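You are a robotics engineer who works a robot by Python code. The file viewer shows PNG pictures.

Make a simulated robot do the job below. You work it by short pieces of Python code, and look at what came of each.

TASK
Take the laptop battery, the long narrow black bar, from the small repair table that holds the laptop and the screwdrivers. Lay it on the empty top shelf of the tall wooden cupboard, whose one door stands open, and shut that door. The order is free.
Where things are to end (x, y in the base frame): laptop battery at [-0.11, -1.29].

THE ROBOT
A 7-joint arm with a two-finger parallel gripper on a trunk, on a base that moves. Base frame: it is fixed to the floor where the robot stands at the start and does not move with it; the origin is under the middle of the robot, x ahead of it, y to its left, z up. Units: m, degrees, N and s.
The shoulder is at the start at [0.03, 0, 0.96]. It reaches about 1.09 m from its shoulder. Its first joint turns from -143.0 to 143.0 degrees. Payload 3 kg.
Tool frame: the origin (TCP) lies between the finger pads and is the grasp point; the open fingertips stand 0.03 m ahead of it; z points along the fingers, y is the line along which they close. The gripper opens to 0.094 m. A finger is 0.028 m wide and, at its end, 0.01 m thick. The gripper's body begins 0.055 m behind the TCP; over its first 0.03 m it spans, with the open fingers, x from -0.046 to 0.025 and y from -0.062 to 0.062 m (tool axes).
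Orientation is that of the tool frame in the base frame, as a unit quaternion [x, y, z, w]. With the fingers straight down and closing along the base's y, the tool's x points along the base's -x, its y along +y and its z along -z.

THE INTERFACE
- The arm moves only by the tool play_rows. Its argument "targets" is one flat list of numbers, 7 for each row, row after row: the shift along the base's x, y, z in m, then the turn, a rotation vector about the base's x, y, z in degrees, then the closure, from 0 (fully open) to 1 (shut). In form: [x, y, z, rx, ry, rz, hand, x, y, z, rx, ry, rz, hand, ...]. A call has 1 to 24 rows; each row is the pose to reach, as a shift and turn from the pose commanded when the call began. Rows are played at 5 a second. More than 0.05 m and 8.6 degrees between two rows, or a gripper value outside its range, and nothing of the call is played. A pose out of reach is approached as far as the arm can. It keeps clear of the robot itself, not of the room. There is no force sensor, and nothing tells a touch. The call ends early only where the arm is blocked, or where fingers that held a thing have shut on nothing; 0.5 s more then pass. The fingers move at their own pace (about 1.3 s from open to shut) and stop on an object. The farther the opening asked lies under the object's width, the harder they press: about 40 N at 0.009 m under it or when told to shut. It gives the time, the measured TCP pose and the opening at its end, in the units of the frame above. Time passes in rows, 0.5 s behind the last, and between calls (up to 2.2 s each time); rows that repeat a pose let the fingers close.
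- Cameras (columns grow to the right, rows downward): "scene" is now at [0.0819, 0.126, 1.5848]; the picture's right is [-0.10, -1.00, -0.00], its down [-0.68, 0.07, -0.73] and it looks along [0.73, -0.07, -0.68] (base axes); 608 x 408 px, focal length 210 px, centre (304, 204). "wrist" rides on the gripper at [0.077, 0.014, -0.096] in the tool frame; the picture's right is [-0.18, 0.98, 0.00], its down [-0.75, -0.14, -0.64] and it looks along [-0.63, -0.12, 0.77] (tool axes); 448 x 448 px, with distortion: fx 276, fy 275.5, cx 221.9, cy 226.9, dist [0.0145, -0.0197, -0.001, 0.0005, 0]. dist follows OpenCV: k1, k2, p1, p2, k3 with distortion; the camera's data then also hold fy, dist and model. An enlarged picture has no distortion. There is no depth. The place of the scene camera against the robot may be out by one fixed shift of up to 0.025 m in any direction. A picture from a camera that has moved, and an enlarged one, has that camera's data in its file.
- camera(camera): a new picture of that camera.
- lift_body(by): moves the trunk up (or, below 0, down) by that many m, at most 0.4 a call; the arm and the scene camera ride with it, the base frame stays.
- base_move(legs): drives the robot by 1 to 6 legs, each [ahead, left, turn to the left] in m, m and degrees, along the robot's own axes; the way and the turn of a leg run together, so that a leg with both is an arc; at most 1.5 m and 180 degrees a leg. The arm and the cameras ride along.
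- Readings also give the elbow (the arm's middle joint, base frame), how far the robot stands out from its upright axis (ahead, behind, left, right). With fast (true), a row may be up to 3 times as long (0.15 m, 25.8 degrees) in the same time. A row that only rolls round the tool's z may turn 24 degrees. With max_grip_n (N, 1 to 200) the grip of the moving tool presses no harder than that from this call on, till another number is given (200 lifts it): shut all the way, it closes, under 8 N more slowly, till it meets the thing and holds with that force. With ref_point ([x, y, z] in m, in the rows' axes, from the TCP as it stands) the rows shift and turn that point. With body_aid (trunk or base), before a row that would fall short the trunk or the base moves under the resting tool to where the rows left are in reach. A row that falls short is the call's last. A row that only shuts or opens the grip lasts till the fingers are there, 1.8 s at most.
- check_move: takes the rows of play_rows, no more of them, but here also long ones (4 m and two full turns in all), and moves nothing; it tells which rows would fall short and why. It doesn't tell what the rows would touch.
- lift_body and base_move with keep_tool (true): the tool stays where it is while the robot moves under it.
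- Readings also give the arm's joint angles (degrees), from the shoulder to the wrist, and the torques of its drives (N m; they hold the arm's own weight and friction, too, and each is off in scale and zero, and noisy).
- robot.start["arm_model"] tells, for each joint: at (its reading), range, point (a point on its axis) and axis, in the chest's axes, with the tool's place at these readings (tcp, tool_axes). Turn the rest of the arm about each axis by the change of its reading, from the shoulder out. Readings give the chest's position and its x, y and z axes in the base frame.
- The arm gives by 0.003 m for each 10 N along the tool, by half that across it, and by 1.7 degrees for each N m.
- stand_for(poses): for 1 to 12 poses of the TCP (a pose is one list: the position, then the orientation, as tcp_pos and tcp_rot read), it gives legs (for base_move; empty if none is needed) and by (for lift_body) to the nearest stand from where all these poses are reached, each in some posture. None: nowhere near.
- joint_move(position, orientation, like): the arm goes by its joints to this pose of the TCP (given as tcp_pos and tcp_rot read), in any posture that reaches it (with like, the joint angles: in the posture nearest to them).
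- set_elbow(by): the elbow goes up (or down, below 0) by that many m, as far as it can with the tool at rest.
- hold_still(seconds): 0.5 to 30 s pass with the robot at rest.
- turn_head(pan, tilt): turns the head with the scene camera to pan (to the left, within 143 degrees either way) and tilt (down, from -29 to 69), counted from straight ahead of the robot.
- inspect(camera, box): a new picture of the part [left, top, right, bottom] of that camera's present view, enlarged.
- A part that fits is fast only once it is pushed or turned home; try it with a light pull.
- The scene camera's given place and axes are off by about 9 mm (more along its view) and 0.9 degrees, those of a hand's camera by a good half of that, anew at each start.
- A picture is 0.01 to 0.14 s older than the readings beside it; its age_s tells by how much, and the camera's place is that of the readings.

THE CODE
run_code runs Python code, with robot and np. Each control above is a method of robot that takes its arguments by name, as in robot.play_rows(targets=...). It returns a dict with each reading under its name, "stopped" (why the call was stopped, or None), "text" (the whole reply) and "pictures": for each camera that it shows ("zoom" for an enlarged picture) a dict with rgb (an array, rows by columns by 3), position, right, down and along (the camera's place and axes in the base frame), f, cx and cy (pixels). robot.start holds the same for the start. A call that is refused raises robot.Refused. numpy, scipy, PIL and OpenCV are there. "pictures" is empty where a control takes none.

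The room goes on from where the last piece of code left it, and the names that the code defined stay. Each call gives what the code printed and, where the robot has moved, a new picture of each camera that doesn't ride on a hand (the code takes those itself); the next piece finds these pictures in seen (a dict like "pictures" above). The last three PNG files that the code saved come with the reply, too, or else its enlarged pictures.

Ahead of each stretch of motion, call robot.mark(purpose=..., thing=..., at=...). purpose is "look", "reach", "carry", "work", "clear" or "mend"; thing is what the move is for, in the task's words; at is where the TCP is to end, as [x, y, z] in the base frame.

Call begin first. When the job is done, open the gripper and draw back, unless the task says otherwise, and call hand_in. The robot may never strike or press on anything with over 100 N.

Request:
begin()

```text
The code runs in /workdir/runs/start0.
time: 0.0
tcp_pos: [0.3308, -0.3907, 1.0027]
tcp_rot: [0.0, 1.0, 0.001, -0.001]
gripper_width: 0.0943
joint angles: [28.9, 7.9, 25.5, 22.2, -50.7, 22.4, -30.0]
joint torques: [-0.18, -11.76, -6.09, -3.02, -0.14, -0.14, -0.15]
elbow: [0.1579, -0.2925, 1.3633]
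trunk travel left (down, up): [-0.051, 0.339]
robot x, y, heading: [-0.0019, -0.0007, -0.1]
stands out: [0.398, 0.265, 0.235, 0.454]
chest position: [-0.0001, -0.0018, 1.0425]
chest axes: [[1.0, 0.0, -0.0013], [0.0, 1.0, 0.0019], [0.0013, -0.0019, 1.0]]
head pan, tilt: [-5.7, 43.1]
at 0 s; pictures: scene
```

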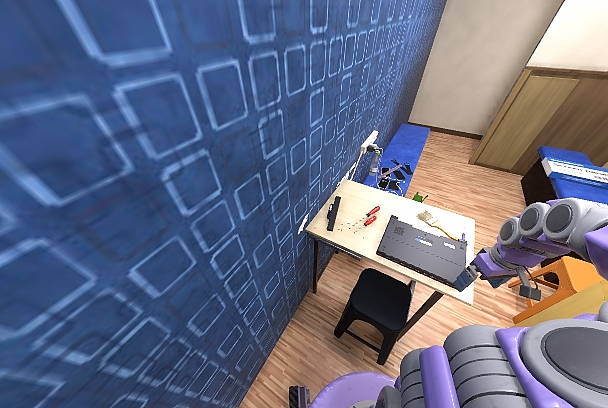

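```python
import json
for k,v in robot.start.items():
    if k!='pictures': print(k, v)
print({k:(v if k!='rgb' else v.shape) for k,v in robot.start['pictures']['scene'].items()})
z=robot.inspect(camera='scene', box=[290,160,490,310])
print(z['text'])
z2=robot.inspect(camera='scene', box=[305,180,385,245])
```

```text
stopped None
text time: 0.0
tcp_pos: [0.3308, -0.3907, 1.0027]
tcp_rot: [0.0, 1.0, 0.001, -0.001]
gripper_width: 0.0943
joint angles: [28.9, 7.9, 25.5, 22.2, -50.7, 22.4, -30.0]
joint torques: [-0.18, -11.76, -6.09, -3.02, -0.14, -0.14, -0.15]
elbow: [0.1579, -0.2925, 1.3633]
trunk travel left (down, up): [-0.051, 0.339]
robot x, y, heading: [-0.0019, -0.0007, -0.1]
stands out: [0.398, 0.265, 0.235, 0.454]
chest position: [-0.0001, -0.0018, 1.0425]
chest axes: [[1.0, 0.0, -0.0013], [0.0, 1.0, 0.0019], [0.0013, -0.0019, 1.0]]
head pan, tilt: [-5.7, 43.1]
time 0.0
tcp_pos [0.3308, -0.3907, 1.0027]
tcp_rot [0.0, 1.0, 0.001, -0.001]
gripper_width 0.0943
joint angles [28.9, 7.9, 25.5, 22.2, -50.7, 22.4, -30.0]
joint torques [-0.18, -11.76, -6.09, -3.02, -0.14, -0.14, -0.15]
elbow [0.1579, -0.2925, 1.3633]
trunk travel left (down, up) [-0.051, 0.339]
robot x, y, heading [-0.0019, -0.0007, -0.1]
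stands out [0.398, 0.265, 0.235, 0.454]
chest position [-0.0001, -0.0018, 1.0425]
chest axes [[1.0, 0.0, -0.0013], [0.0, 1.0, 0.0019], [0.0013, -0.0019, 1.0]]
head pan, tilt [-5.7, 43.1]
arm_model {'at': [28.94, 7.88, 25.53, 22.16, -50.66, 22.38, -30.04], 'range': [[-141.0, 141.0], [-24.0, 37.0], [-36.0, 36.0], [-17.0, 37.0], [-164.0, 164.0], [-39.0, 39.0], [-172.0, 172.0]], 'point': [[0.0288, 0.0018, -0.0841], [0.0529, -0.0113, 0.1341], [0.084, -0.0619, 0.2531], [0.1606, -0.2884, 0.3184], [0.215, -0.32, 0.2921], [0.3278, -0.3855, 0.1574], [0.3279, -0.3857, 0.0974]], 'axis': [[0.0013, -0.0019, -1.0], [1.4518, 2.6253, -0.0031], [1.6042, -0.8881, -0.7986], [2.3052, 1.6012, 2.85], [0.7982, -0.4627, -0.3857], [1.5026, 2.5966, -0.0052], [0.0016, -0.0029, -1.0]], 'slides': [False, False, False, False, False, False, False], 'tcp': [0.3281, -0.3861, -0.0376], 'tool_axes': [[-1.0, 0.0002, -0.0016], [0.0002, 1.0, -0.0029], [0.0016, -0.0029, -1.0]]}
{'position': array([0.0819, 0.126 , 1.5848]), 'right': array([-0.0992, -0.9951, -0.0018]), 'down': array([-0.6812,  0.0692, -0.7289]), 'along': array([ 0.7254, -0.0711, -0.6847]), 'f': 210.2, 'cx': 304.0, 'cy': 204.0, 'age_s': 0.023, 'rgb': (408, 608, 3)}
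2.72 times; it has an f, cx and cy of its own
at 0 s; pictures: 002_zoom.png, 003_zoom.png
```

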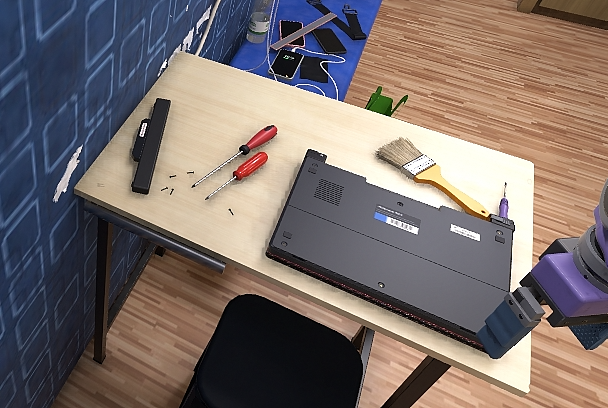

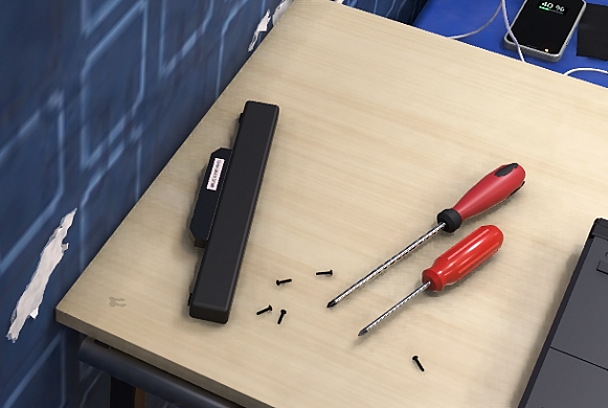

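```python
from PIL import Image
import cv2
from scipy.spatial.transform import Rotation as R
S0=robot.start['pictures']['scene']; Z0a=z['pictures']['zoom']; Z0b=z2['pictures']['zoom']
print({k:(v if k!='rgb' else v.shape) for k,v in Z0b.items()})
robot.mark(purpose='look', thing='tall wooden cupboard', at=robot.start['tcp_pos'])
r=robot.turn_head(pan=-90, tilt=25)
print(r['text'])
```

```text
{'position': array([0.0819, 0.126 , 1.5848]), 'right': array([-0.0992, -0.9951, -0.0018]), 'down': array([-0.6812,  0.0692, -0.7289]), 'along': array([ 0.7254, -0.0711, -0.6847]), 'f': 1319.4, 'cx': 46.6, 'cy': 150.6, 'age_s': 0.023, 'rgb': (408, 608, 3)}
time: 2.0
tcp_pos: [0.331, -0.3909, 1.0029]
tcp_rot: [0.0, 1.0, 0.001, -0.001]
gripper_width: 0.0943
joint angles: [28.8, 7.9, 25.5, 22.1, -50.6, 22.4, -30.1]
joint torques: [-0.29, -11.67, -5.8, -3.2, -0.15, -0.04, -0.1]
elbow: [0.1624, -0.2896, 1.3598]
trunk travel left (down, up): [-0.051, 0.339]
robot x, y, heading: [-0.0019, -0.0007, -0.1]
stands out: [0.399, 0.265, 0.235, 0.455]
chest position: [-0.0002, -0.0018, 1.0425]
chest axes: [[1.0, 0.0, -0.0013], [0.0, 1.0, 0.0019], [0.0013, -0.0019, 1.0]]
head pan, tilt: [-90.0, 25.1]
at 2 s; pictures: scene
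```

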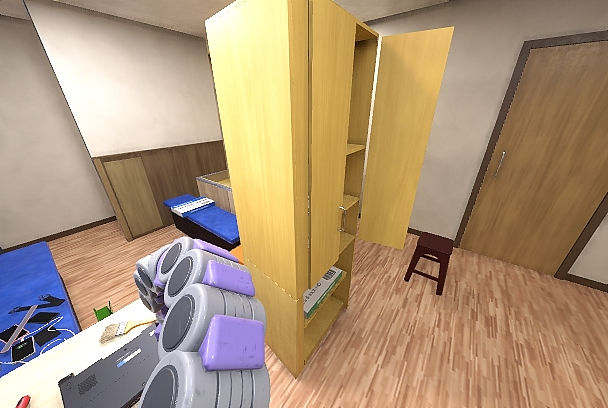

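```python
S1=seen['scene']
def cam(p): return {k:(v if k!='rgb' else v.shape) for k,v in p.items()}
print(cam(S1))
def ray(p,u,v):
    x=(u-p['cx'])/p['f']; y=(v-p['cy'])/p.get('fy',p['f'])
    if p.get('dist') is not None:
        K=np.array([[p['f'],0,p['cx']],[0,p.get('fy',p['f']),p['cy']],[0,0,1]])
        x,y=cv2.undistortPoints(np.array([[[u,v]]],float),K,np.array(p['dist'],float))[0,0]
    d=np.array(p['along'])+x*np.array(p['right'])+y*np.array(p['down'])
    return np.array(p['position']),d/np.linalg.norm(d)
def hit(p,u,v,val,ax=2):
    o,d=ray(p,u,v); return o+d*(val-o[ax])/d[ax]
def proj(p,X):
    d=np.array(X)-p['position']; zz=d@p['along']
    x=d@p['right']/zz; y=d@p['down']/zz
    if p.get('dist') is not None:
        k1,k2,p1,p2,k3=p['dist']; r2=x*x+y*y; s=1+k1*r2+k2*r2*r2+k3*r2**3
        x,y=x*s+2*p1*x*y+p2*(r2+2*x*x), y*s+p1*(r2+2*y*y)+2*p2*x*y
    return np.array([p['cx']+p['f']*x,p['cy']+p.get('fy',p['f'])*y])
def tri(obs):
    A=np.zeros((3,3));b=np.zeros(3)
    rs=[ray(*o) for o in obs]
    for o,d in rs:
        M=np.eye(3)-np.outer(d,d);A+=M;b+=M@o
    X=np.linalg.solve(A,b)
    return X,[np.linalg.norm(np.cross(X-o,d)) for o,d in rs]
np.set_printoptions(precision=4,suppress=True)
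Z1a=robot.inspect(camera='scene', box=[270,0,480,141])['pictures']['zoom']
Z1b=robot.inspect(camera='scene', box=[270,130,480,271])['pictures']['zoom']
Z1c=robot.inspect(camera='scene', box=[230,250,440,391])['pictures']['zoom']
for uv in [(297,378),(347,308),(440,295),(405,283),(455,247),(565,280)]: print(uv,hit(S1,*uv,0))
for uv in [(315,292),(336,337),(382,364)]: print(uv,hit(S0,*uv,0))
```

```text
{'position': array([-0.028 ,  0.0105,  1.6223]), 'right': array([-1.    ,  0.    ,  0.0013]), 'down': array([-0.0011,  0.4255, -0.905 ]), 'along': array([-5.000e-04, -9.050e-01, -4.255e-01]), 'f': 210.2, 'cx': 304.0, 'cy': 204.0, 'age_s': 0.043, 'rgb': (408, 608, 3)}
(297, 378) [ 0.016  -0.7529  0.    ]
(347, 308) [-0.4101 -1.2801  0.    ]
(440, 295) [-1.3155 -1.4217  0.    ]
(405, 283) [-1.0489 -1.5696  0.    ]
(455, 247) [-1.9414 -2.1659  0.    ]
(565, 280) [-2.7118 -1.6119  0.    ]
(315, 292) [ 0.7783 -0.0248  0.    ]
(336, 337) [ 0.4681 -0.1212  0.    ]
(382, 364) [ 0.2992 -0.3694  0.    ]
at 2 s; pictures: 006_zoom.png, 007_zoom.png, 008_zoom.png
```

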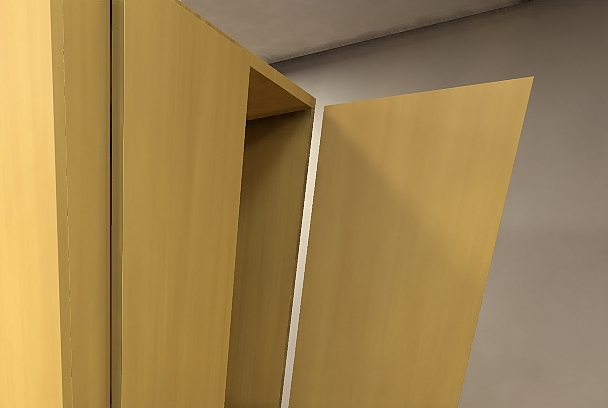

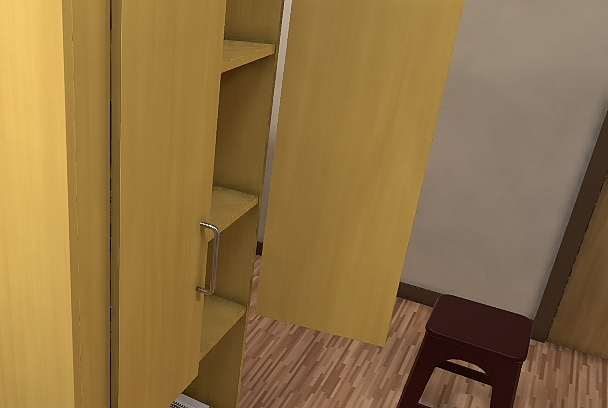

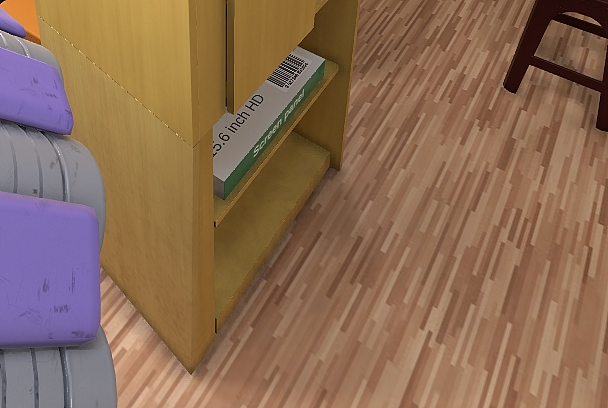

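```python
def show(p,name,box=None,s=3):
    im=Image.fromarray(p['rgb'])
    if box: im=im.crop(box)
    im=im.resize((im.width*s,im.height*s),Image.LANCZOS); im.save(name)
A=hit(Z1c,191,374,0);B=hit(Z1c,340,170,0);C=hit(Z1c,102,267,0)
print(A,B,C,np.linalg.norm(B-A), np.degrees(np.arctan2(*(B-A)[[1,0]])),np.degrees(np.arctan2(*(C-A)[[1,0]])))
def hitplane(p,u,v,P,n):
    o,d=ray(p,u,v); return o+d*((P-o)@n)/(d@n)
e=(B-A)/np.linalg.norm(B-A); n=np.array([e[1],-e[0],0]); print(e,n)
for nm,p,u,v in [('topshelf',Z1b,275,45),('sh2',Z1b,258,197),('sh3',Z1b,245,307),('top',Z1a,315,98),('topin',Z1a,313,108),('hinge top',Z1a,324,105),('sh4',Z1c,338,65)]:
    X=hitplane(p,u,v,A,n);print(nm,X,(X-A)@e)
for z_ in (2.0,1.95,1.9):
    print(z_,hit(Z1a,324,105,z_),hit(Z1a,535,76,z_))
for z_ in (0.7,0.65,0.75):
    print(z_,hit(Z1b,255,313,z_),hit(Z1b,385,346,z_))
for z_ in (0.65,0.7,0.75):
    print('table',z_,[hit(Z0a,*uv,z_) for uv in [(74,190),(178,51),(534,161),(529,392)]])
print('leg',hit(Z0a,98,362,0),hit(Z0a,160,255,0))
show(S1,'a.png',(0,280,200,408),5); show(S0,'b.png',(230,220,500,408),4)
```

```text
[ 0.0227 -0.7459  0.    ] [-0.4126 -1.2724  0.    ] [ 0.2634 -0.9826  0.    ] 0.6831811068125337 -129.5809768576285 -44.52435641037308
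[-0.6372 -0.7707  0.    ] [-0.7707  0.6372  0.    ]
topshelf [-0.3811 -1.2343  1.4112] 0.6336922641906529
sh2 [-0.3862 -1.2405  1.077 ] 0.6417882918839851
sh3 [-0.3882 -1.2429  0.7816] 0.6448671505489849
top [-0.3827 -1.2362  1.9291] 0.6362026582312273
topin [-0.3807 -1.2339  1.9154] 0.6331346560398821
hinge top [-0.408  -1.2669  1.9273] 0.6759986947904025
sh4 [-0.3496 -1.1963  0.4886] 0.5843229890832808
2.0 [-0.4987 -1.5716  2.    ] [-0.823  -1.3916  2.    ]
1.95 [-0.4363 -1.3622  1.95  ] [-0.7177 -1.206   1.95  ]
1.9 [-0.374  -1.1527  1.9   ] [-0.6125 -1.0204  1.9   ]
0.7 [-0.4435 -1.3364  0.7   ] [-0.7283 -1.1962  0.7   ]
0.65 [-0.466  -1.4094  0.65  ] [-0.7663 -1.2617  0.65  ]
0.75 [-0.421  -1.2634  0.75  ] [-0.6903 -1.1308  0.75  ]
table 0.65 [array([0.8557, 0.0422, 0.65  ]), array([ 1.3157, -0.2921,  0.65  ]), array([ 0.8356, -0.9793,  0.65  ]), array([ 0.3726, -0.6311,  0.65  ])]
table 0.7 [array([0.8143, 0.0467, 0.7   ]), array([ 1.2497, -0.2698,  0.7   ]), array([ 0.7953, -0.9202,  0.7   ]), array([ 0.357 , -0.5906,  0.7   ])]
table 0.75 [array([0.7729, 0.0512, 0.75  ]), array([ 1.1837, -0.2474,  0.75  ]), array([ 0.755 , -0.8611,  0.75  ]), array([ 0.3415, -0.5501,  0.75  ])]
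leg [ 0.7706 -0.0181  0.    ] [ 1.0958 -0.2643  0.    ]
at 2 s; pictures: a.png, b.png
```

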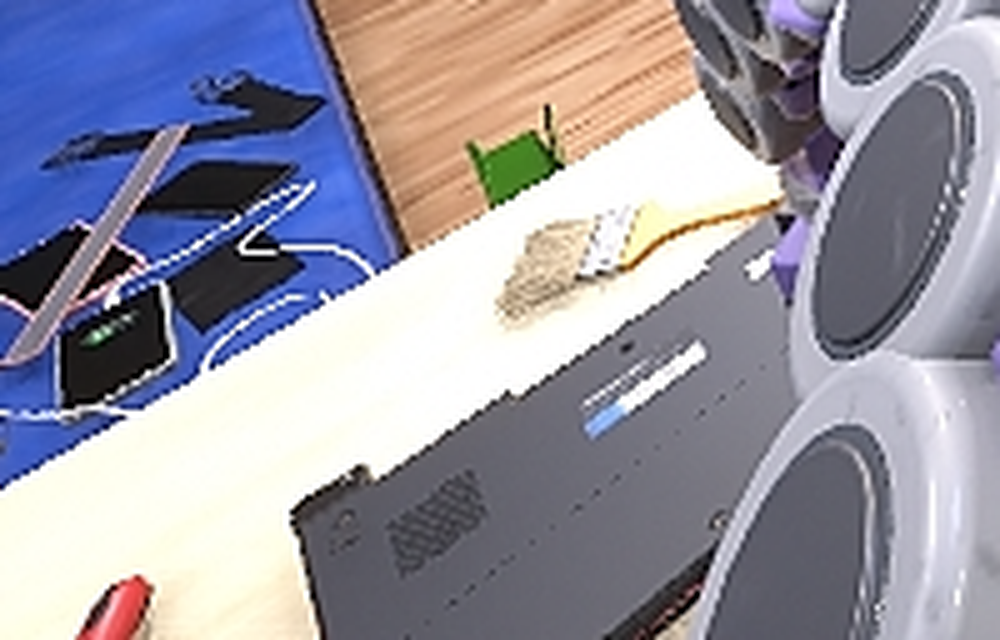

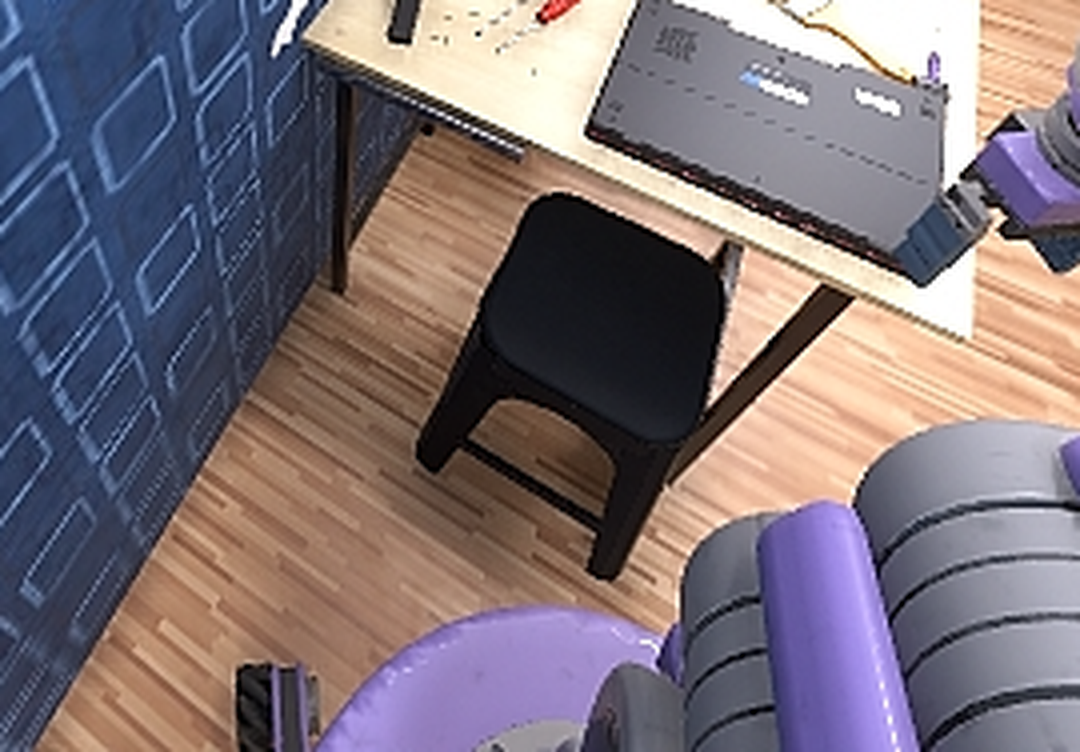

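```python
Z1d=robot.inspect(camera='scene', box=[0,300,160,408])['pictures']['zoom']
show(Z1d,'a.png',None,2); show(Z0a,'b.png',(170,100,550,380),3)
```

```text
at 2 s; pictures: a.png, b.png
```

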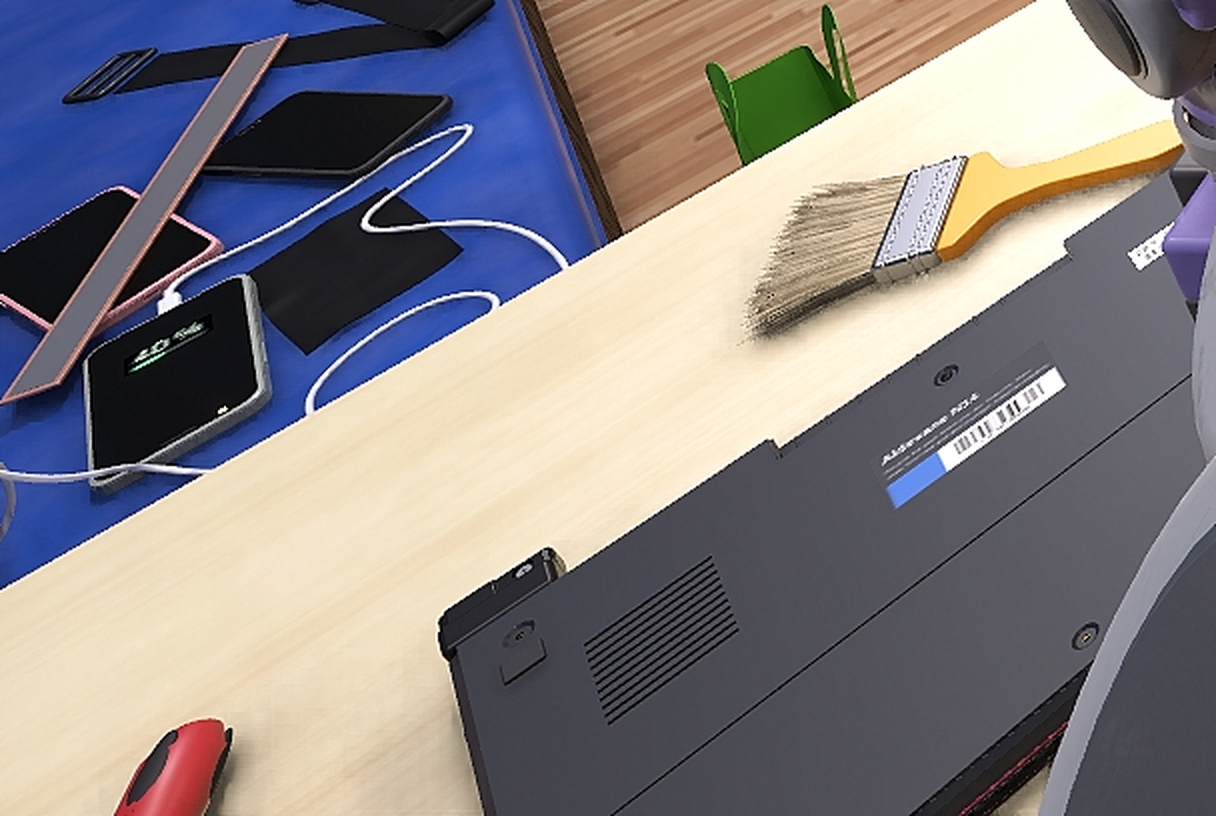

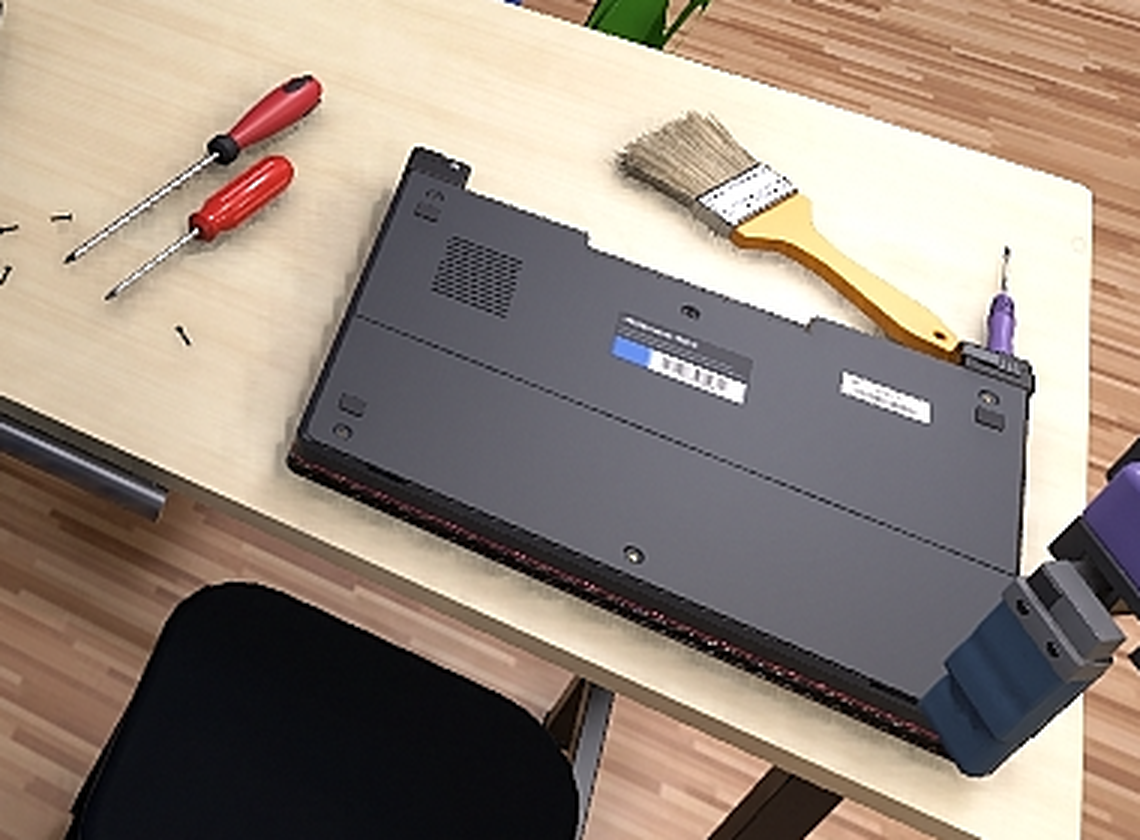

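```python
for a,b in [((946,376),(690,312)),((1085,636),(632,554)),((520,634),(434,197)),((1066,384),(743,403))]:
    print(tri([(Z1d,a[0]/2,a[1]/2),(Z0a,170+b[0]/3,100+b[1]/3)]))
for z_ in (0.74,0.77):
    print(z_,[hit(Z0b,*uv,z_) for uv in [(246,101),(280,105),(229,311),(190,305),(214,149),(191,232)]])
W0=robot.camera(camera='wrist')['pictures']['wrist']; print(cam(W0)); show(W0,'w.png',None,2)
show(Z0b,'b.png',(150,80,330,340),4)
```

```text
(array([ 0.5535, -0.4054,  0.9128]), [np.float64(0.008068520542232971), np.float64(0.008068520542232692)])
(array([ 0.4327, -0.3152,  0.9081]), [np.float64(0.007593350207605933), np.float64(0.007593350207606165)])
(array([ 0.6414, -0.3132,  0.912 ]), [np.float64(0.006800085277866414), np.float64(0.006800085277866104)])
(array([ 0.4999, -0.4022,  0.9128]), [np.float64(0.008019860620699497), np.float64(0.008019860620699674)])
0.74 [array([ 1.0275, -0.1619,  0.74  ]), array([ 1.0183, -0.1935,  0.74  ]), array([ 0.7687, -0.0927,  0.74  ]), array([ 0.7783, -0.0617,  0.74  ]), array([ 0.9633, -0.1178,  0.74  ]), array([ 0.8603, -0.0774,  0.74  ])]
0.77 [array([ 0.9939, -0.1517,  0.77  ]), array([ 0.9851, -0.1821,  0.77  ]), array([ 0.7443, -0.0849,  0.77  ]), array([ 0.7536, -0.0551,  0.77  ]), array([ 0.932 , -0.1092,  0.77  ]), array([ 0.8327, -0.0702,  0.77  ])]
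{'position': array([ 0.2544, -0.3755,  1.0992]), 'right': array([0.1846, 0.9829, 0.0005]), 'down': array([ 0.7544, -0.142 ,  0.6409]), 'along': array([ 0.6299, -0.1179, -0.7676]), 'f': 276.0, 'cx': 221.9, 'cy': 226.9, 'fy': 275.5, 'dist': array([ 0.0145, -0.0197, -0.001 ,  0.0005,  0.    ]), 'model': 'radial', 'age_s': 0.048, 'rgb': (448, 448, 3)}
at 2 s; pictures: w.png, b.png
```

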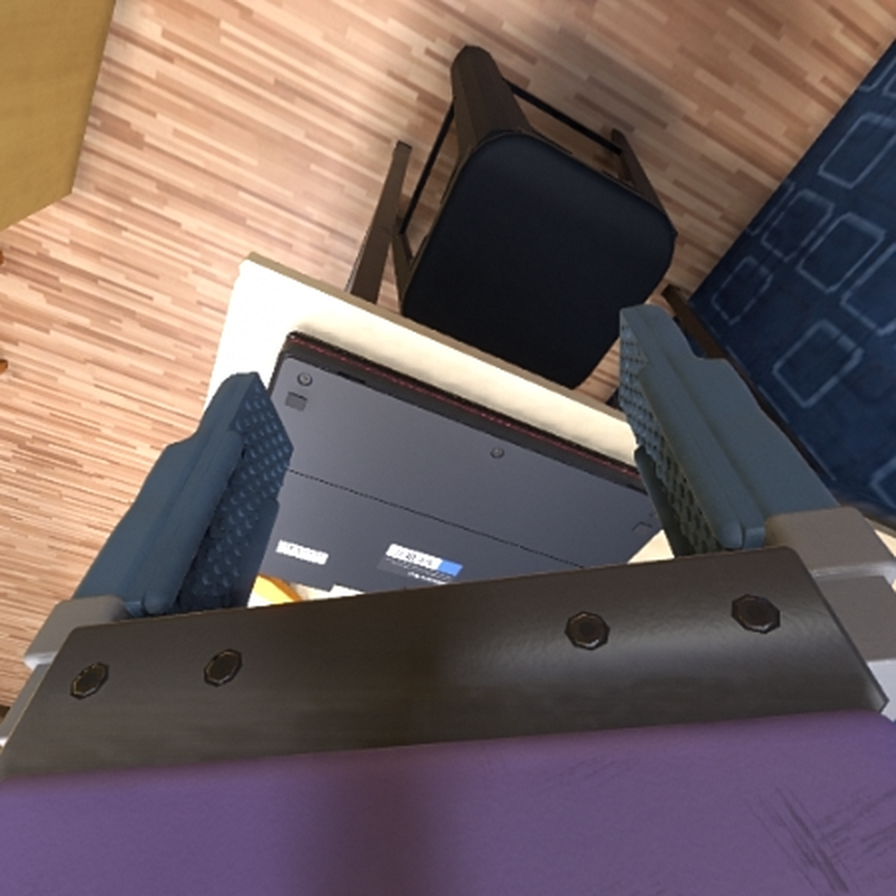

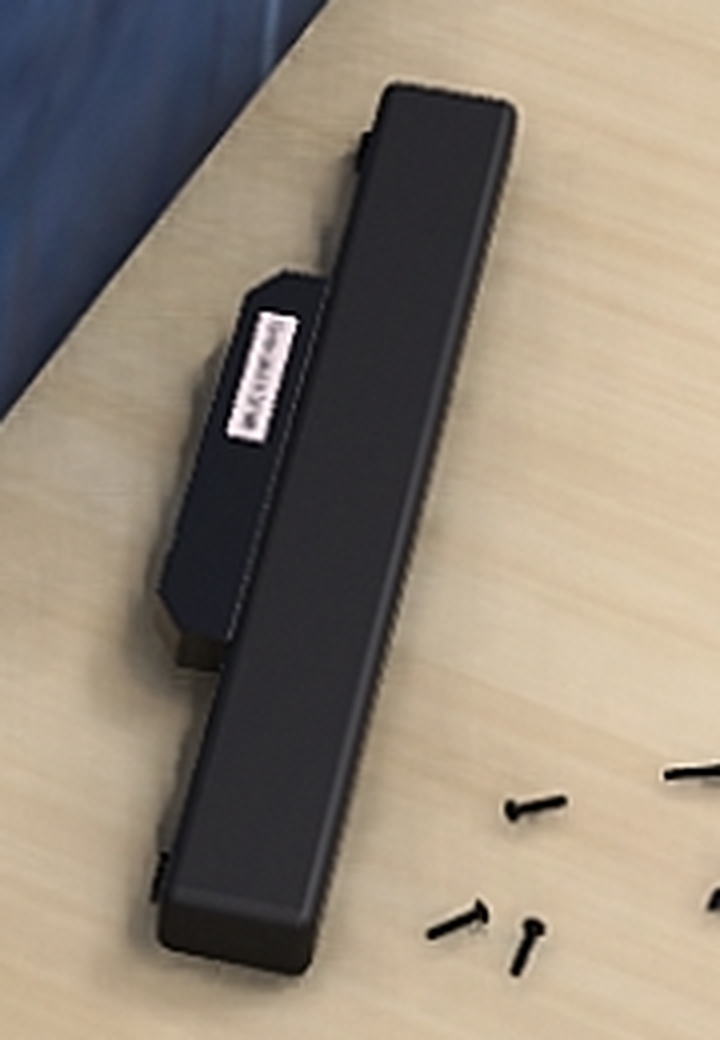

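```python
def za(b): return (Z0a,170+b[0]/3,100+b[1]/3)
print(tri([(W0,497/2,453/2),za((632,554))]))
print(tri([(W0,497/2,453/2),(Z1d,1085/2,636/2)]))
print(tri([(W0,389/2,544/2),za((743,403))]))
print(tri([(W0,389/2,544/2),(Z1d,1066/2,384/2)]))
print(tri([(W0,241/2,262/2),(Z0a,529,392)]))
print('floor', hit(W0,72/2,192/2,0), hit(W0,466/2,48/2,0), hit(S0,230+600/4,220+578/4,0), hit(W0,620/2,132/2,0), hit(S0,230+425/4,220+470/4,0), hit(W0,402/2,145/2,0), hit(W0,668/2,288/2,0))
```

```text
(array([ 0.4915, -0.3834,  0.8152]), [np.float64(0.0015604834056963197), np.float64(0.0015604834056963635)])
(array([ 0.5275, -0.3822,  0.7612]), [np.float64(0.009197351973825135), np.float64(0.009197351973825174)])
(array([ 0.5626, -0.4765,  0.8243]), [np.float64(0.002590749879851336), np.float64(0.0025907498798514663)])
(array([ 0.5917, -0.4798,  0.7856]), [np.float64(0.00965197522188089), np.float64(0.009651975221880991)])
(array([ 0.3295, -0.4956,  0.8197]), [np.float64(0.009288682258853665), np.float64(0.009288682258853669)])
floor [ 0.4063 -1.106   0.    ] [ 0.329 -0.353  0.   ] [ 0.2981 -0.3564  0.    ] [ 0.4955 -0.1085  0.    ] [ 0.4651 -0.1223 -0.    ] [ 0.4448 -0.4858  0.    ] [ 0.8027 -0.0062  0.    ]
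at 2 s; pictures: none, as the robot has not moved
```

```python
def toolR(az,tilt):
    # fingers down, tipped forward (toward azimuth az) by tilt; hand camera on the robot's side
    R0=R.from_matrix(np.diag([-1.,1,-1]))
    return R.from_euler('z',az,degrees=True)*R.from_euler('y',-tilt,degrees=True)*R0
print(toolR(0,30).as_matrix())
cur=r
def rowto(p,Rt,h,c=None):
    c=c or cur
    return list(np.array(p)-c['tcp_pos'])+list((Rt*R.from_quat(c['tcp_rot']).inv()).as_rotvec(degrees=True))+[h]
G=np.array([0.86,-0.11,0.805])
for t in (20,30,40):
    print(t,robot.check_move(targets=[float(x) for x in rowto(G+[-0.05,0,0.12],toolR(-22,t),0)+rowto(G,toolR(-22,t),0)])['text'])
    print(robot.stand_for(poses=[list(G)+list(toolR(-22,t).as_quat()),list(G+[0,0,0.1])+list(toolR(-22,t).as_quat())])['text'])
    P=np.array([-0.11,-1.29,1.445])
    print(robot.stand_for(poses=[list(P)+list(toolR(-40,t).as_quat()),list(P+[0,0,0.06])+list(toolR(-40,t).as_quat())])['text'])
print(proj(S0,cur['tcp_pos']), proj(Z0a,np.array(cur['tcp_pos'])+[0,0.052,-0.03]))
for z_ in (0.1,0.2,0.3): print(hit(S0,365,372,z_),hit(S0,297,387,z_),hit(S0,312,405,z_),hit(S0,395,379,z_))
```

```text
[[-0.866  0.     0.5  ]
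 [ 0.     1.     0.   ]
 [-0.5    0.    -0.866]]
20 would fall short: row 2 (row 2: the arm can't take that pose from this posture; short by 0.054 m and 0.0 degrees; no clear posture reaches the last pose from here; it does with the base 0.1 m ahead and 0.0 to the left; it does with the tool turned by [5.0, -14.0, 4.0] degrees about the base axes; with body_aid the robot looks for a place from which the rows are in reach)
legs: [[0.075, 0.0, 0.0]]
by: 0.0
legs: [[-0.3, -0.675, 0.0]]
by: 0.3
30 every row is in reach
legs: [[0.075, 0.0, 0.0]]
by: 0.0
legs: [[-0.3, -0.675, 0.0]]
by: 0.3
40 every row is in reach
legs: []
by: 0.0
legs: [[-0.3, -0.675, 0.0]]
by: 0.3
[471.4785 278.6397] [466.7743 340.3095]
[ 0.2601 -0.2307  0.1   ] [0.2346 0.1511 0.1   ] [0.1574 0.08   0.1   ] [ 0.2144 -0.3845  0.1   ]
[ 0.2481 -0.2067  0.2   ] [0.2243 0.1494 0.2   ] [0.1523 0.0831 0.2   ] [ 0.2055 -0.3501  0.2   ]
[ 0.2361 -0.1827  0.3   ] [0.214  0.1477 0.3   ] [0.1472 0.0862 0.3   ] [ 0.1966 -0.3157  0.3   ]
at 2 s; pictures: scene
```

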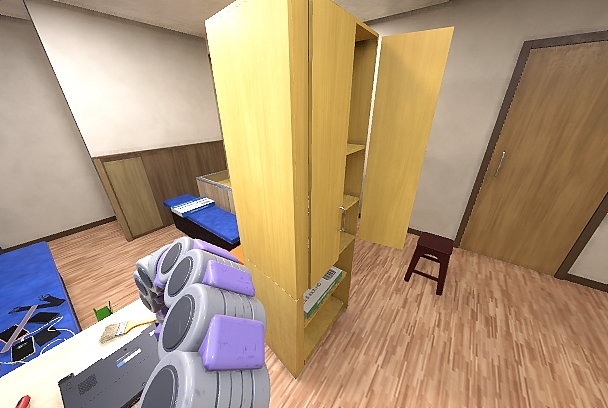

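```python
R1=cur
robot.mark(purpose='look', thing='laptop battery', at=cur['tcp_pos'])
cur=robot.turn_head(pan=-22, tilt=45)
S2=robot.camera(camera='scene')['pictures']['scene']; print(cam(S2))
def zoom(camname,p,X,w):
    u,v=proj(p,X); H,W=p['rgb'].shape[:2]; h=w*H/W
    l=min(max(u-w/2,0),W-w); t=min(max(v-h/2,0),H-h)
    return robot.inspect(camera=camname,box=[int(l),int(t),int(l+w),int(t+h)])['pictures']['zoom']
Z2g=zoom('scene',S2,cur['tcp_pos'],110)
Z2b=zoom('scene',S2,[0.86,-0.11,0.78],100)
Z2l=zoom('scene',S2,[0.58,-0.45,0.79],130)
show(Z2g,'a.png',None,2);show(Z2b,'b.png',None,2);show(Z2l,'c.png',None,2)
```

```text
{'position': array([0.0724, 0.0966, 1.5813]), 'right': array([-0.3731, -0.9278, -0.0013]), 'down': array([-0.6561,  0.2648, -0.7066]), 'along': array([ 0.656 , -0.2628, -0.7076]), 'f': 210.2, 'cx': 304.0, 'cy': 204.0, 'age_s': 0.04, 'rgb': (408, 608, 3)}
at 4 s; pictures: scene, a.png, b.png, c.png
```

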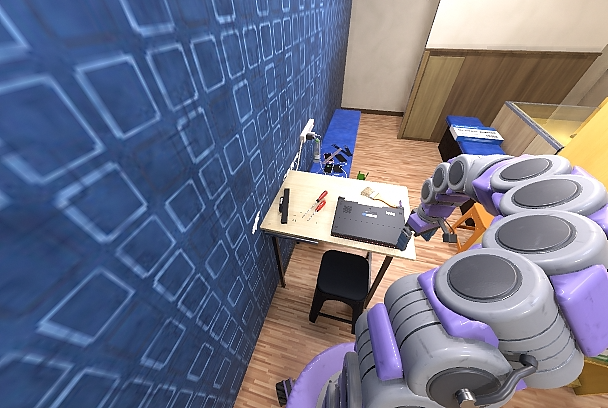

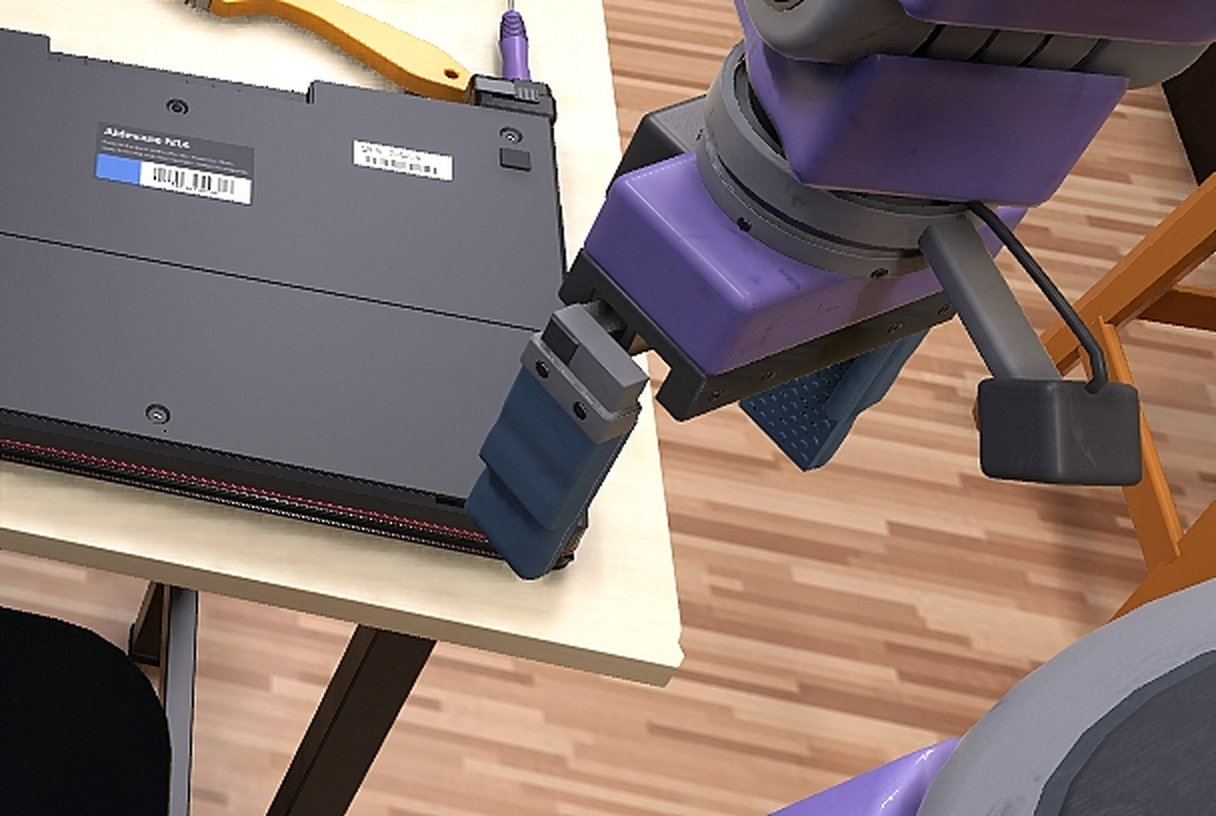

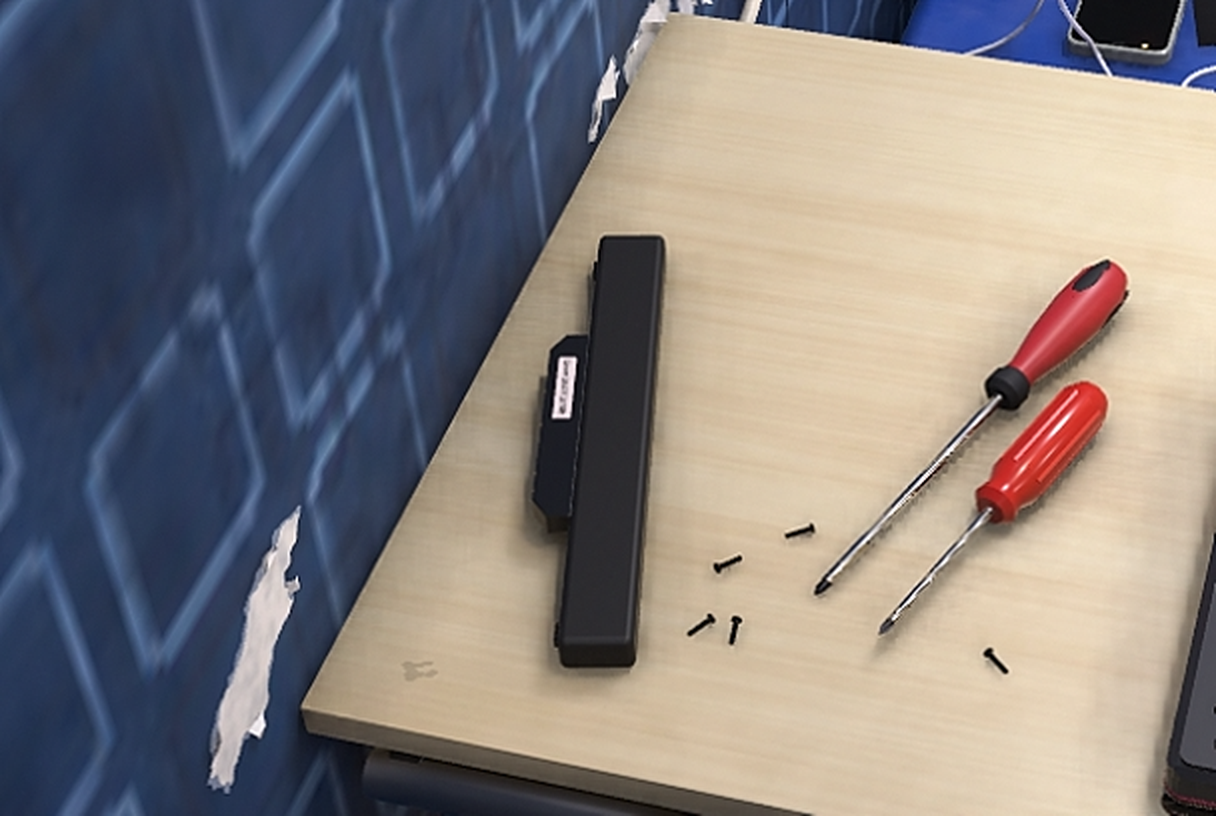

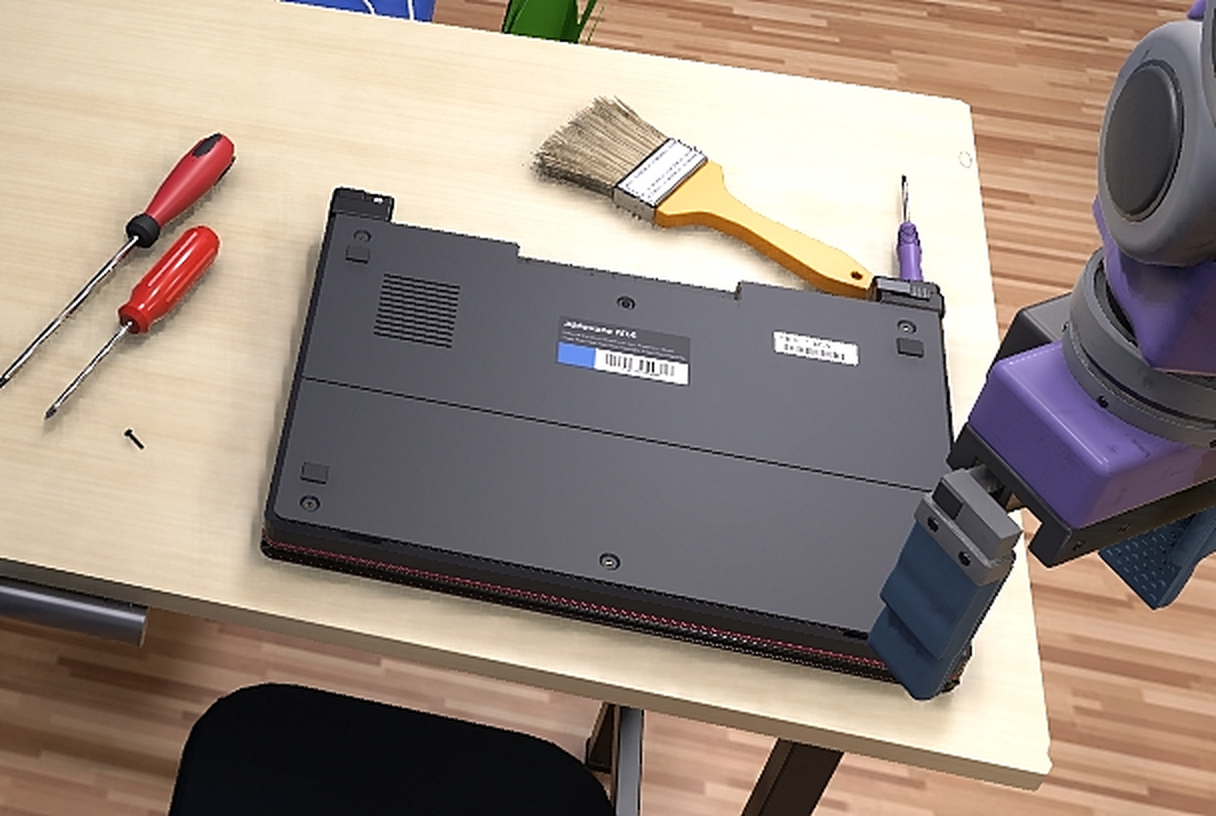

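```python
from scipy.optimize import least_squares
R2=cur
for p in (S0,S1,S2,Z0a,Z0b,Z1a,Z1b,Z1c,Z1d,Z2g,Z2b,Z2l): p['cam']='scene'; p['hd']=0.0
W0['cam']='wrist'
def corr(p,c):
    q=dict(p); M=np.array([p['right'],p['down'],p['along']]).T
    U,_,Vt=np.linalg.svd(M); M=U@Vt
    if p['cam']=='scene':
        rv,t=c[0:3],c[3:6]; sh=R.from_euler('z',p['hd'],degrees=True).apply(c[6:9])
    else: rv,t=c[9:12],c[12:15]; sh=0
    M2=M@R.from_rotvec(rv).as_matrix()
    q['position']=np.array(p['position'])+M@t+sh; q['right'],q['down'],q['along']=M2.T
    return q
sig=np.array([np.radians(.6)]*3+[.005,.005,.009]+[.011]*3+[np.radians(.35)]*3+[.003,.003,.005])
def T(c,x): return np.array(c['tcp_pos'])+R.from_quat(c['tcp_rot']).apply(x)
h=lambda p,u,v:(p,u/2,v/2)
pts={
 's1':[h(Z1d,946,376),za((690,312)),h(Z2l,626,302)],
 's2':[h(Z1d,1085,636),za((632,554)),h(Z2l,609,561),h(W0,497,453)],
 's3':[h(Z1d,520,634),za((434,197)),h(Z2l,362,236)],
 'lab':[h(Z1d,1066,384),za((743,403)),h(Z2l,688,384),h(W0,389,544)],
 'lab2':[h(Z1d,896,508),h(Z2l,556,364),h(W0,461,564)],
 'lab3':[h(Z2l,858,365),h(W0,280,540)],
 'tc':[h(Z2l,1050,769),h(W0,242,261)],
 'b1':[h(W0,756,613),h(Z2g,716,394)],'b2':[h(W0,587,630),h(Z2g,768,376)],'b3':[h(W0,222,667),h(Z2g,895,328)],'b4':[h(W0,89,680),h(Z2g,942,311)],
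 'f1':[h(W0,466,46),(S0,230+600/4,220+579/4)],
 'ft':[h(Z2g,805,469),h(W0,256,373)],
 'ft2':[h(Z2g,494,548)],
}
def extra(P,c):
    r=[P['f1'][2]/.005]
    r+=list((P['ft']-T(R2,[0.013,-0.047,0.03]))/.002)+list((P['ft2']-T(R2,[0,0.056,0.03]))/.002)
    Ri=R.from_quat(R2['tcp_rot']).inv()
    b=[Ri.apply(P['b%d'%i]-R2['tcp_pos']) for i in (1,2,3,4)]
    r+=[(b[0][1]+b[3][1])/.001,(b[1][1]+b[2][1])/.001]+[(b[i][k]-b[0][k])/.0005 for i in (1,2,3) for k in (0,2)]
    r+=[(P[k][2]-P['s1'][2])/.001 for k in ('s2','s3','lab','lab2','lab3')]
    for o1,o2 in verts:
        d1=ray(corr(o1[0],c),*o1[1:])[1]; d2=ray(corr(o2[0],c),*o2[1:])[1]; nn=np.cross(d1,d2); r.append(nn[2]/.002)
    return r
verts=[((Z1a,535,76),(Z1b,385,346)),((Z1a,324,105),(Z1b,255,313))]
def BA(pts,extra,c0=None):
    names=list(pts); c0=np.zeros(15) if c0 is None else c0
    X0=[tri([(corr(o[0],c0),o[1],o[2]) for o in pts[k]])[0] if len(pts[k])>1 else hit(*pts[k][0],0.97) for k in names]
    def f(x,pr=False):
        c=x[:15];P={k:x[15+3*i:18+3*i] for i,k in enumerate(names)}; r=list(c/sig); cc={}
        for k in names:
            for p,u,v in pts[k]:
                if id(p) not in cc: cc[id(p)]=corr(p,c)
                s=np.hypot(0.6,p['f']*0.001)*(3 if k[0]=='f' else 1)
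                e_=(proj(cc[id(p)],P[k])-[u,v]); r+=list(e_/s)
                if pr and np.abs(e_/s).max()>1.5: print(k,p['cam'],e_)
        return np.array(r+extra(P,c))
    s=least_squares(f,np.concatenate([c0]+X0),x_scale=0.01,loss='soft_l1',f_scale=2); f(s.x,True)
    sd=np.sqrt(np.diag(np.linalg.inv(s.jac.T@s.jac)))
    print('cost',s.cost,'c/sig',s.x[:15]/sig)
    for i,k in enumerate(names): print(k,s.x[15+3*i:18+3*i],sd[15+3*i:18+3*i])
    return s.x[:15],{k:s.x[15+3*i:18+3*i] for i,k in enumerate(names)}
cal,PP=BA(pts,extra); print(cal)
```

```text
cost 7.6670339952085715 c/sig [ 0.777  -1.4811  0.2706 -0.9326  0.2506  1.4081 -0.1799 -0.7756 -0.5846
  0.9962  0.0557  0.3543 -0.0166 -0.2781 -0.4848]
s1 [ 0.6626 -0.4913  0.7832] [0.0055 0.0029 0.0049]
s2 [ 0.5161 -0.3838  0.7829] [0.0037 0.0018 0.0049]
s3 [ 0.7648 -0.3821  0.7832] [0.0067 0.0028 0.005 ]
lab [ 0.5993 -0.4878  0.7832] [0.0048 0.0027 0.005 ]
lab2 [ 0.6386 -0.4319  0.7831] [0.0053 0.0024 0.005 ]
lab3 [ 0.5764 -0.5788  0.7834] [0.0048 0.0038 0.005 ]
tc [ 0.3549 -0.5237  0.7526] [0.0029 0.0041 0.0075]
b1 [ 0.308  -0.3519  1.0661] [0.0019 0.0008 0.0026]
b2 [ 0.308  -0.3696  1.066 ] [0.0019 0.0006 0.0026]
b3 [ 0.3078 -0.4125  1.0659] [0.002  0.0006 0.0026]
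b4 [ 0.3078 -0.4301  1.0657] [0.0019 0.0009 0.0026]
f1 [ 0.3193 -0.346  -0.0006] [0.0056 0.0069 0.005 ]
ft [ 0.3184 -0.4382  0.9733] [0.0016 0.0015 0.0018]
ft2 [ 0.3311 -0.3343  0.9726] [0.0017 0.0018 0.0019]
[ 0.0081 -0.0155  0.0028 -0.0047  0.0013  0.0127 -0.002  -0.0085 -0.0064
  0.0061  0.0003  0.0022 -0.     -0.0008 -0.0024]
at 4 s; pictures: none, as the robot has not moved
```

```python
K=lambda p:corr(p,cal)
zt=0.752
q=K(Z2b)
top=[hit(q,u/2,v/2,zt+0.021) for u,v in [(600,236),(665,237),(636,645),(560,645)]]
print(top, hit(q,598/2,667/2,zt),hit(q,598/2,645/2,zt+0.021))
bump=[hit(q,u/2,v/2,zt+0.018) for u,v in [(551,349),(532,497)]];print(bump)
ax=(top[0]+top[1]-top[2]-top[3])/2;print(np.linalg.norm(ax),np.degrees(np.arctan2(ax[1],ax[0])),np.mean(top,0),np.linalg.norm(top[2]-top[3]))
print('table',[hit(K(Z0a),*uv,zt) for uv in [(74,190),(178,51),(534,161),(529,392)]])
print('wall',[hit(K(S2),*uv,0) for uv in [(231,407),(262,325),(278,283)]])
print('stool',[hit(K(S2),*uv,0) for uv in [(311,322),(354,334)]])
A=hit(K(Z1c),191,374,0);B=hit(K(Z1c),340,170,0);C=hit(K(Z1c),102,267,0)
print(A,B,C,np.linalg.norm(B-A), np.degrees(np.arctan2(*(B-A)[[1,0]])),np.degrees(np.arctan2(*(C-A)[[1,0]])),hit(K(W0),36,96,0))
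e=(B-A)/np.linalg.norm(B-A); n=np.array([e[1],-e[0],0]); print(e,n)
for nm,p,u,v in [('topshelf',Z1b,275,45),('sh2',Z1b,258,197),('sh3',Z1b,245,307),('top',Z1a,315,98),('topin',Z1a,313,108),('hinge top',Z1a,324,105)]:
    X=hitplane(K(p),u,v,A,n);print(nm,X,(X-A)@e)
AM=robot.start['arm_model']
def FK(qd,c):
    Rm=np.eye(3);t=np.zeros(3);out=[]
    for i in range(7):
        p=np.array(AM['point'][i]);a=np.array(AM['axis'][i])
        out.append(Rm@p+t)
        Ri=R.from_rotvec(a*np.radians(qd[i]-AM['at'][i])).as_matrix()
        t=Rm@(p-Ri@p)+t;Rm=Rm@Ri
    out.append(Rm@np.array(AM['tcp'])+t)
    Cx=np.array(c['chest axes']).T
    return (Cx@np.array(out).T).T+c['chest position'],Cx@Rm@np.array(AM['tool_axes']).T
print(FK(cur['joint angles'],cur))
```

```text
[array([ 0.9966, -0.1348,  0.773 ]), array([ 0.9841, -0.1634,  0.773 ]), array([ 0.7456, -0.0706,  0.773 ]), array([ 0.7573, -0.0419,  0.773 ])] [ 0.7579 -0.0565  0.752 ] [ 0.7515 -0.0563  0.773 ]
[array([ 0.9323, -0.0906,  0.77  ]), array([ 0.845 , -0.0557,  0.77  ])]
0.2562557795938847 -21.2308523764135 [ 0.8709 -0.1027  0.773 ] 0.03099350098020276
table [array([0.7778, 0.0637, 0.752 ]), array([ 1.1857, -0.2268,  0.752 ]), array([ 0.7598, -0.8227,  0.752 ]), array([ 0.3548, -0.5239,  0.752 ])]
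wall [array([0.2675, 0.4613, 0.    ]), array([0.596, 0.214, 0.   ]), array([0.8365, 0.0318, 0.    ])]
stool [array([ 0.4917, -0.0989,  0.    ]), array([ 0.3234, -0.3312,  0.    ])]
[ 0.0497 -0.7748  0.    ] [-0.3773 -1.3051  0.    ] [ 0.2932 -1.01    0.    ] 0.6808234477313871 -128.83754213631042 -44.00554206098699 [ 0.3967 -1.1018  0.    ]
[-0.6271 -0.7789  0.    ] [-0.7789  0.6271  0.    ]
topshelf [-0.3702 -1.2963  1.3993] 0.6695700353870075
sh2 [-0.3696 -1.2955  1.0596] 0.6685972995519283
sh3 [-0.3665 -1.2917  0.7638] 0.6636160498272341
top [-0.381  -1.3097  1.9362] 0.6867944201119632
topin [-0.3788 -1.3069  1.9218] 0.6832045764715395
hinge top [-0.407  -1.342   1.9342] 0.7282104178661323
(array([[ 0.0286,  0.0002,  0.9584],
       [ 0.053 , -0.0133,  1.1765],
       [ 0.0845, -0.0641,  1.2953],
       [ 0.1619, -0.2905,  1.3601],
       [ 0.2163, -0.3221,  1.3337],
       [ 0.329 , -0.3877,  1.199 ],
       [ 0.329 , -0.3878,  1.139 ],
       [ 0.329 , -0.3882,  1.004 ]]), array([[-1.    , -0.0003,  0.0002],
       [-0.0003,  1.    , -0.0024],
       [-0.0002, -0.0024, -1.    ]]))
at 4 s; pictures: none, as the robot has not moved
```

```python
from scipy.spatial.transform import Slerp
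from scipy.interpolate import CubicSpline
def path(way,R1_,h0,h1,c=None,step=0.04,astep=6.5,nmin=3,hold=0):
    c=c or cur
    P=np.array([c['tcp_pos']]+[list(w) for w in way]); R0_=R.from_quat(c['tcp_rot'])
    s=np.r_[0,np.cumsum(np.linalg.norm(np.diff(P,axis=0),axis=1)+1e-6)]
    sp=CubicSpline(s/s[-1],P,bc_type='natural'); ang=np.degrees((R1_*R0_.inv()).magnitude())
    N=int(max(nmin,np.ceil(1.25*s[-1]/step),np.ceil(1.25*ang/astep)))
    t=np.arange(1,N+1)/N; a=0.2; vm=1/(1-a)
    u=np.where(t<a,vm*t*t/(2*a),np.where(t>1-a,1-vm*(1-t)**2/(2*a),vm*(t-a/2)))
    sl=Slerp([0,1],R.concatenate([R0_,R1_])); rows=[rowto(sp(x),sl(min(x,1)),h0+(h1-h0)*x,c) for x in u]
    rows+=[rows[-1]]*hold
    return [float(x) for r_ in rows for x in r_]
az=-21.3
fw=np.array([np.cos(np.radians(az)),np.sin(np.radians(az)),0]); lf=np.array([-fw[1],fw[0],0]); up=np.array([0,0,1.])
G=np.array([0.871,-0.1027,zt+0.036])+0.009*lf-0.009*fw; print(G)
for t in (28,30,32,35):
  for dx in (0,0.015):
    Rg=toolR(az,t)
    rows=rowto(G-0.13*fw-0.03*lf+0.13*up,Rg,.2)+rowto(G-0.03*fw+0.05*up,Rg,.2)+rowto(G+dx*(fw-up*.5),Rg,.2)
    print(t,dx,robot.check_move(targets=[float(x) for x in rows])['text'])
```

```text
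[ 0.8659 -0.091   0.788 ]
28 0 would fall short: row 3 (row 3: joint 2 at its end (1 is at the shoulder); short by 0.008 m and 0.0 degrees; the last pose is in reach with the trunk moved by -0.05 m; with body_aid the robot looks for a place from which the rows are in reach)
28 0.015 would fall short: row 3 (row 3: the arm can't take that pose from this posture; short by 0.029 m and 0.0 degrees; no clear posture reaches the last pose from here; it does with the base 0.1 m ahead and 0.0 to the left; it does with the tool turned by [5.0, -13.0, 5.0] degrees about the base axes; with body_aid the robot looks for a place from which the rows are in reach)
30 0 every row is in reach
30 0.015 would fall short: row 3 (row 3: the arm can't take that pose from this posture; short by 0.02 m and 0.0 degrees; no clear posture reaches the last pose from here; it does with the base 0.1 m ahead and 0.0 to the left; it does with the tool turned by [5.0, -13.0, 5.0] degrees about the base axes; with body_aid the robot looks for a place from which the rows are in reach)
32 0 every row is in reach
32 0.015 would fall short: row 3 (row 3: joint 2 at its end (1 is at the shoulder); short by 0.012 m and 0.0 degrees; no clear posture reaches the last pose from here; it does with the base 0.1 m ahead and 0.0 to the left; it does with the tool turned by [12.0, -5.0, 8.0] degrees about the base axes; with body_aid the robot looks for a place from which the rows are in reach)
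35 0 every row is in reach
35 0.015 every row is in reach
at 4 s; pictures: scene
```

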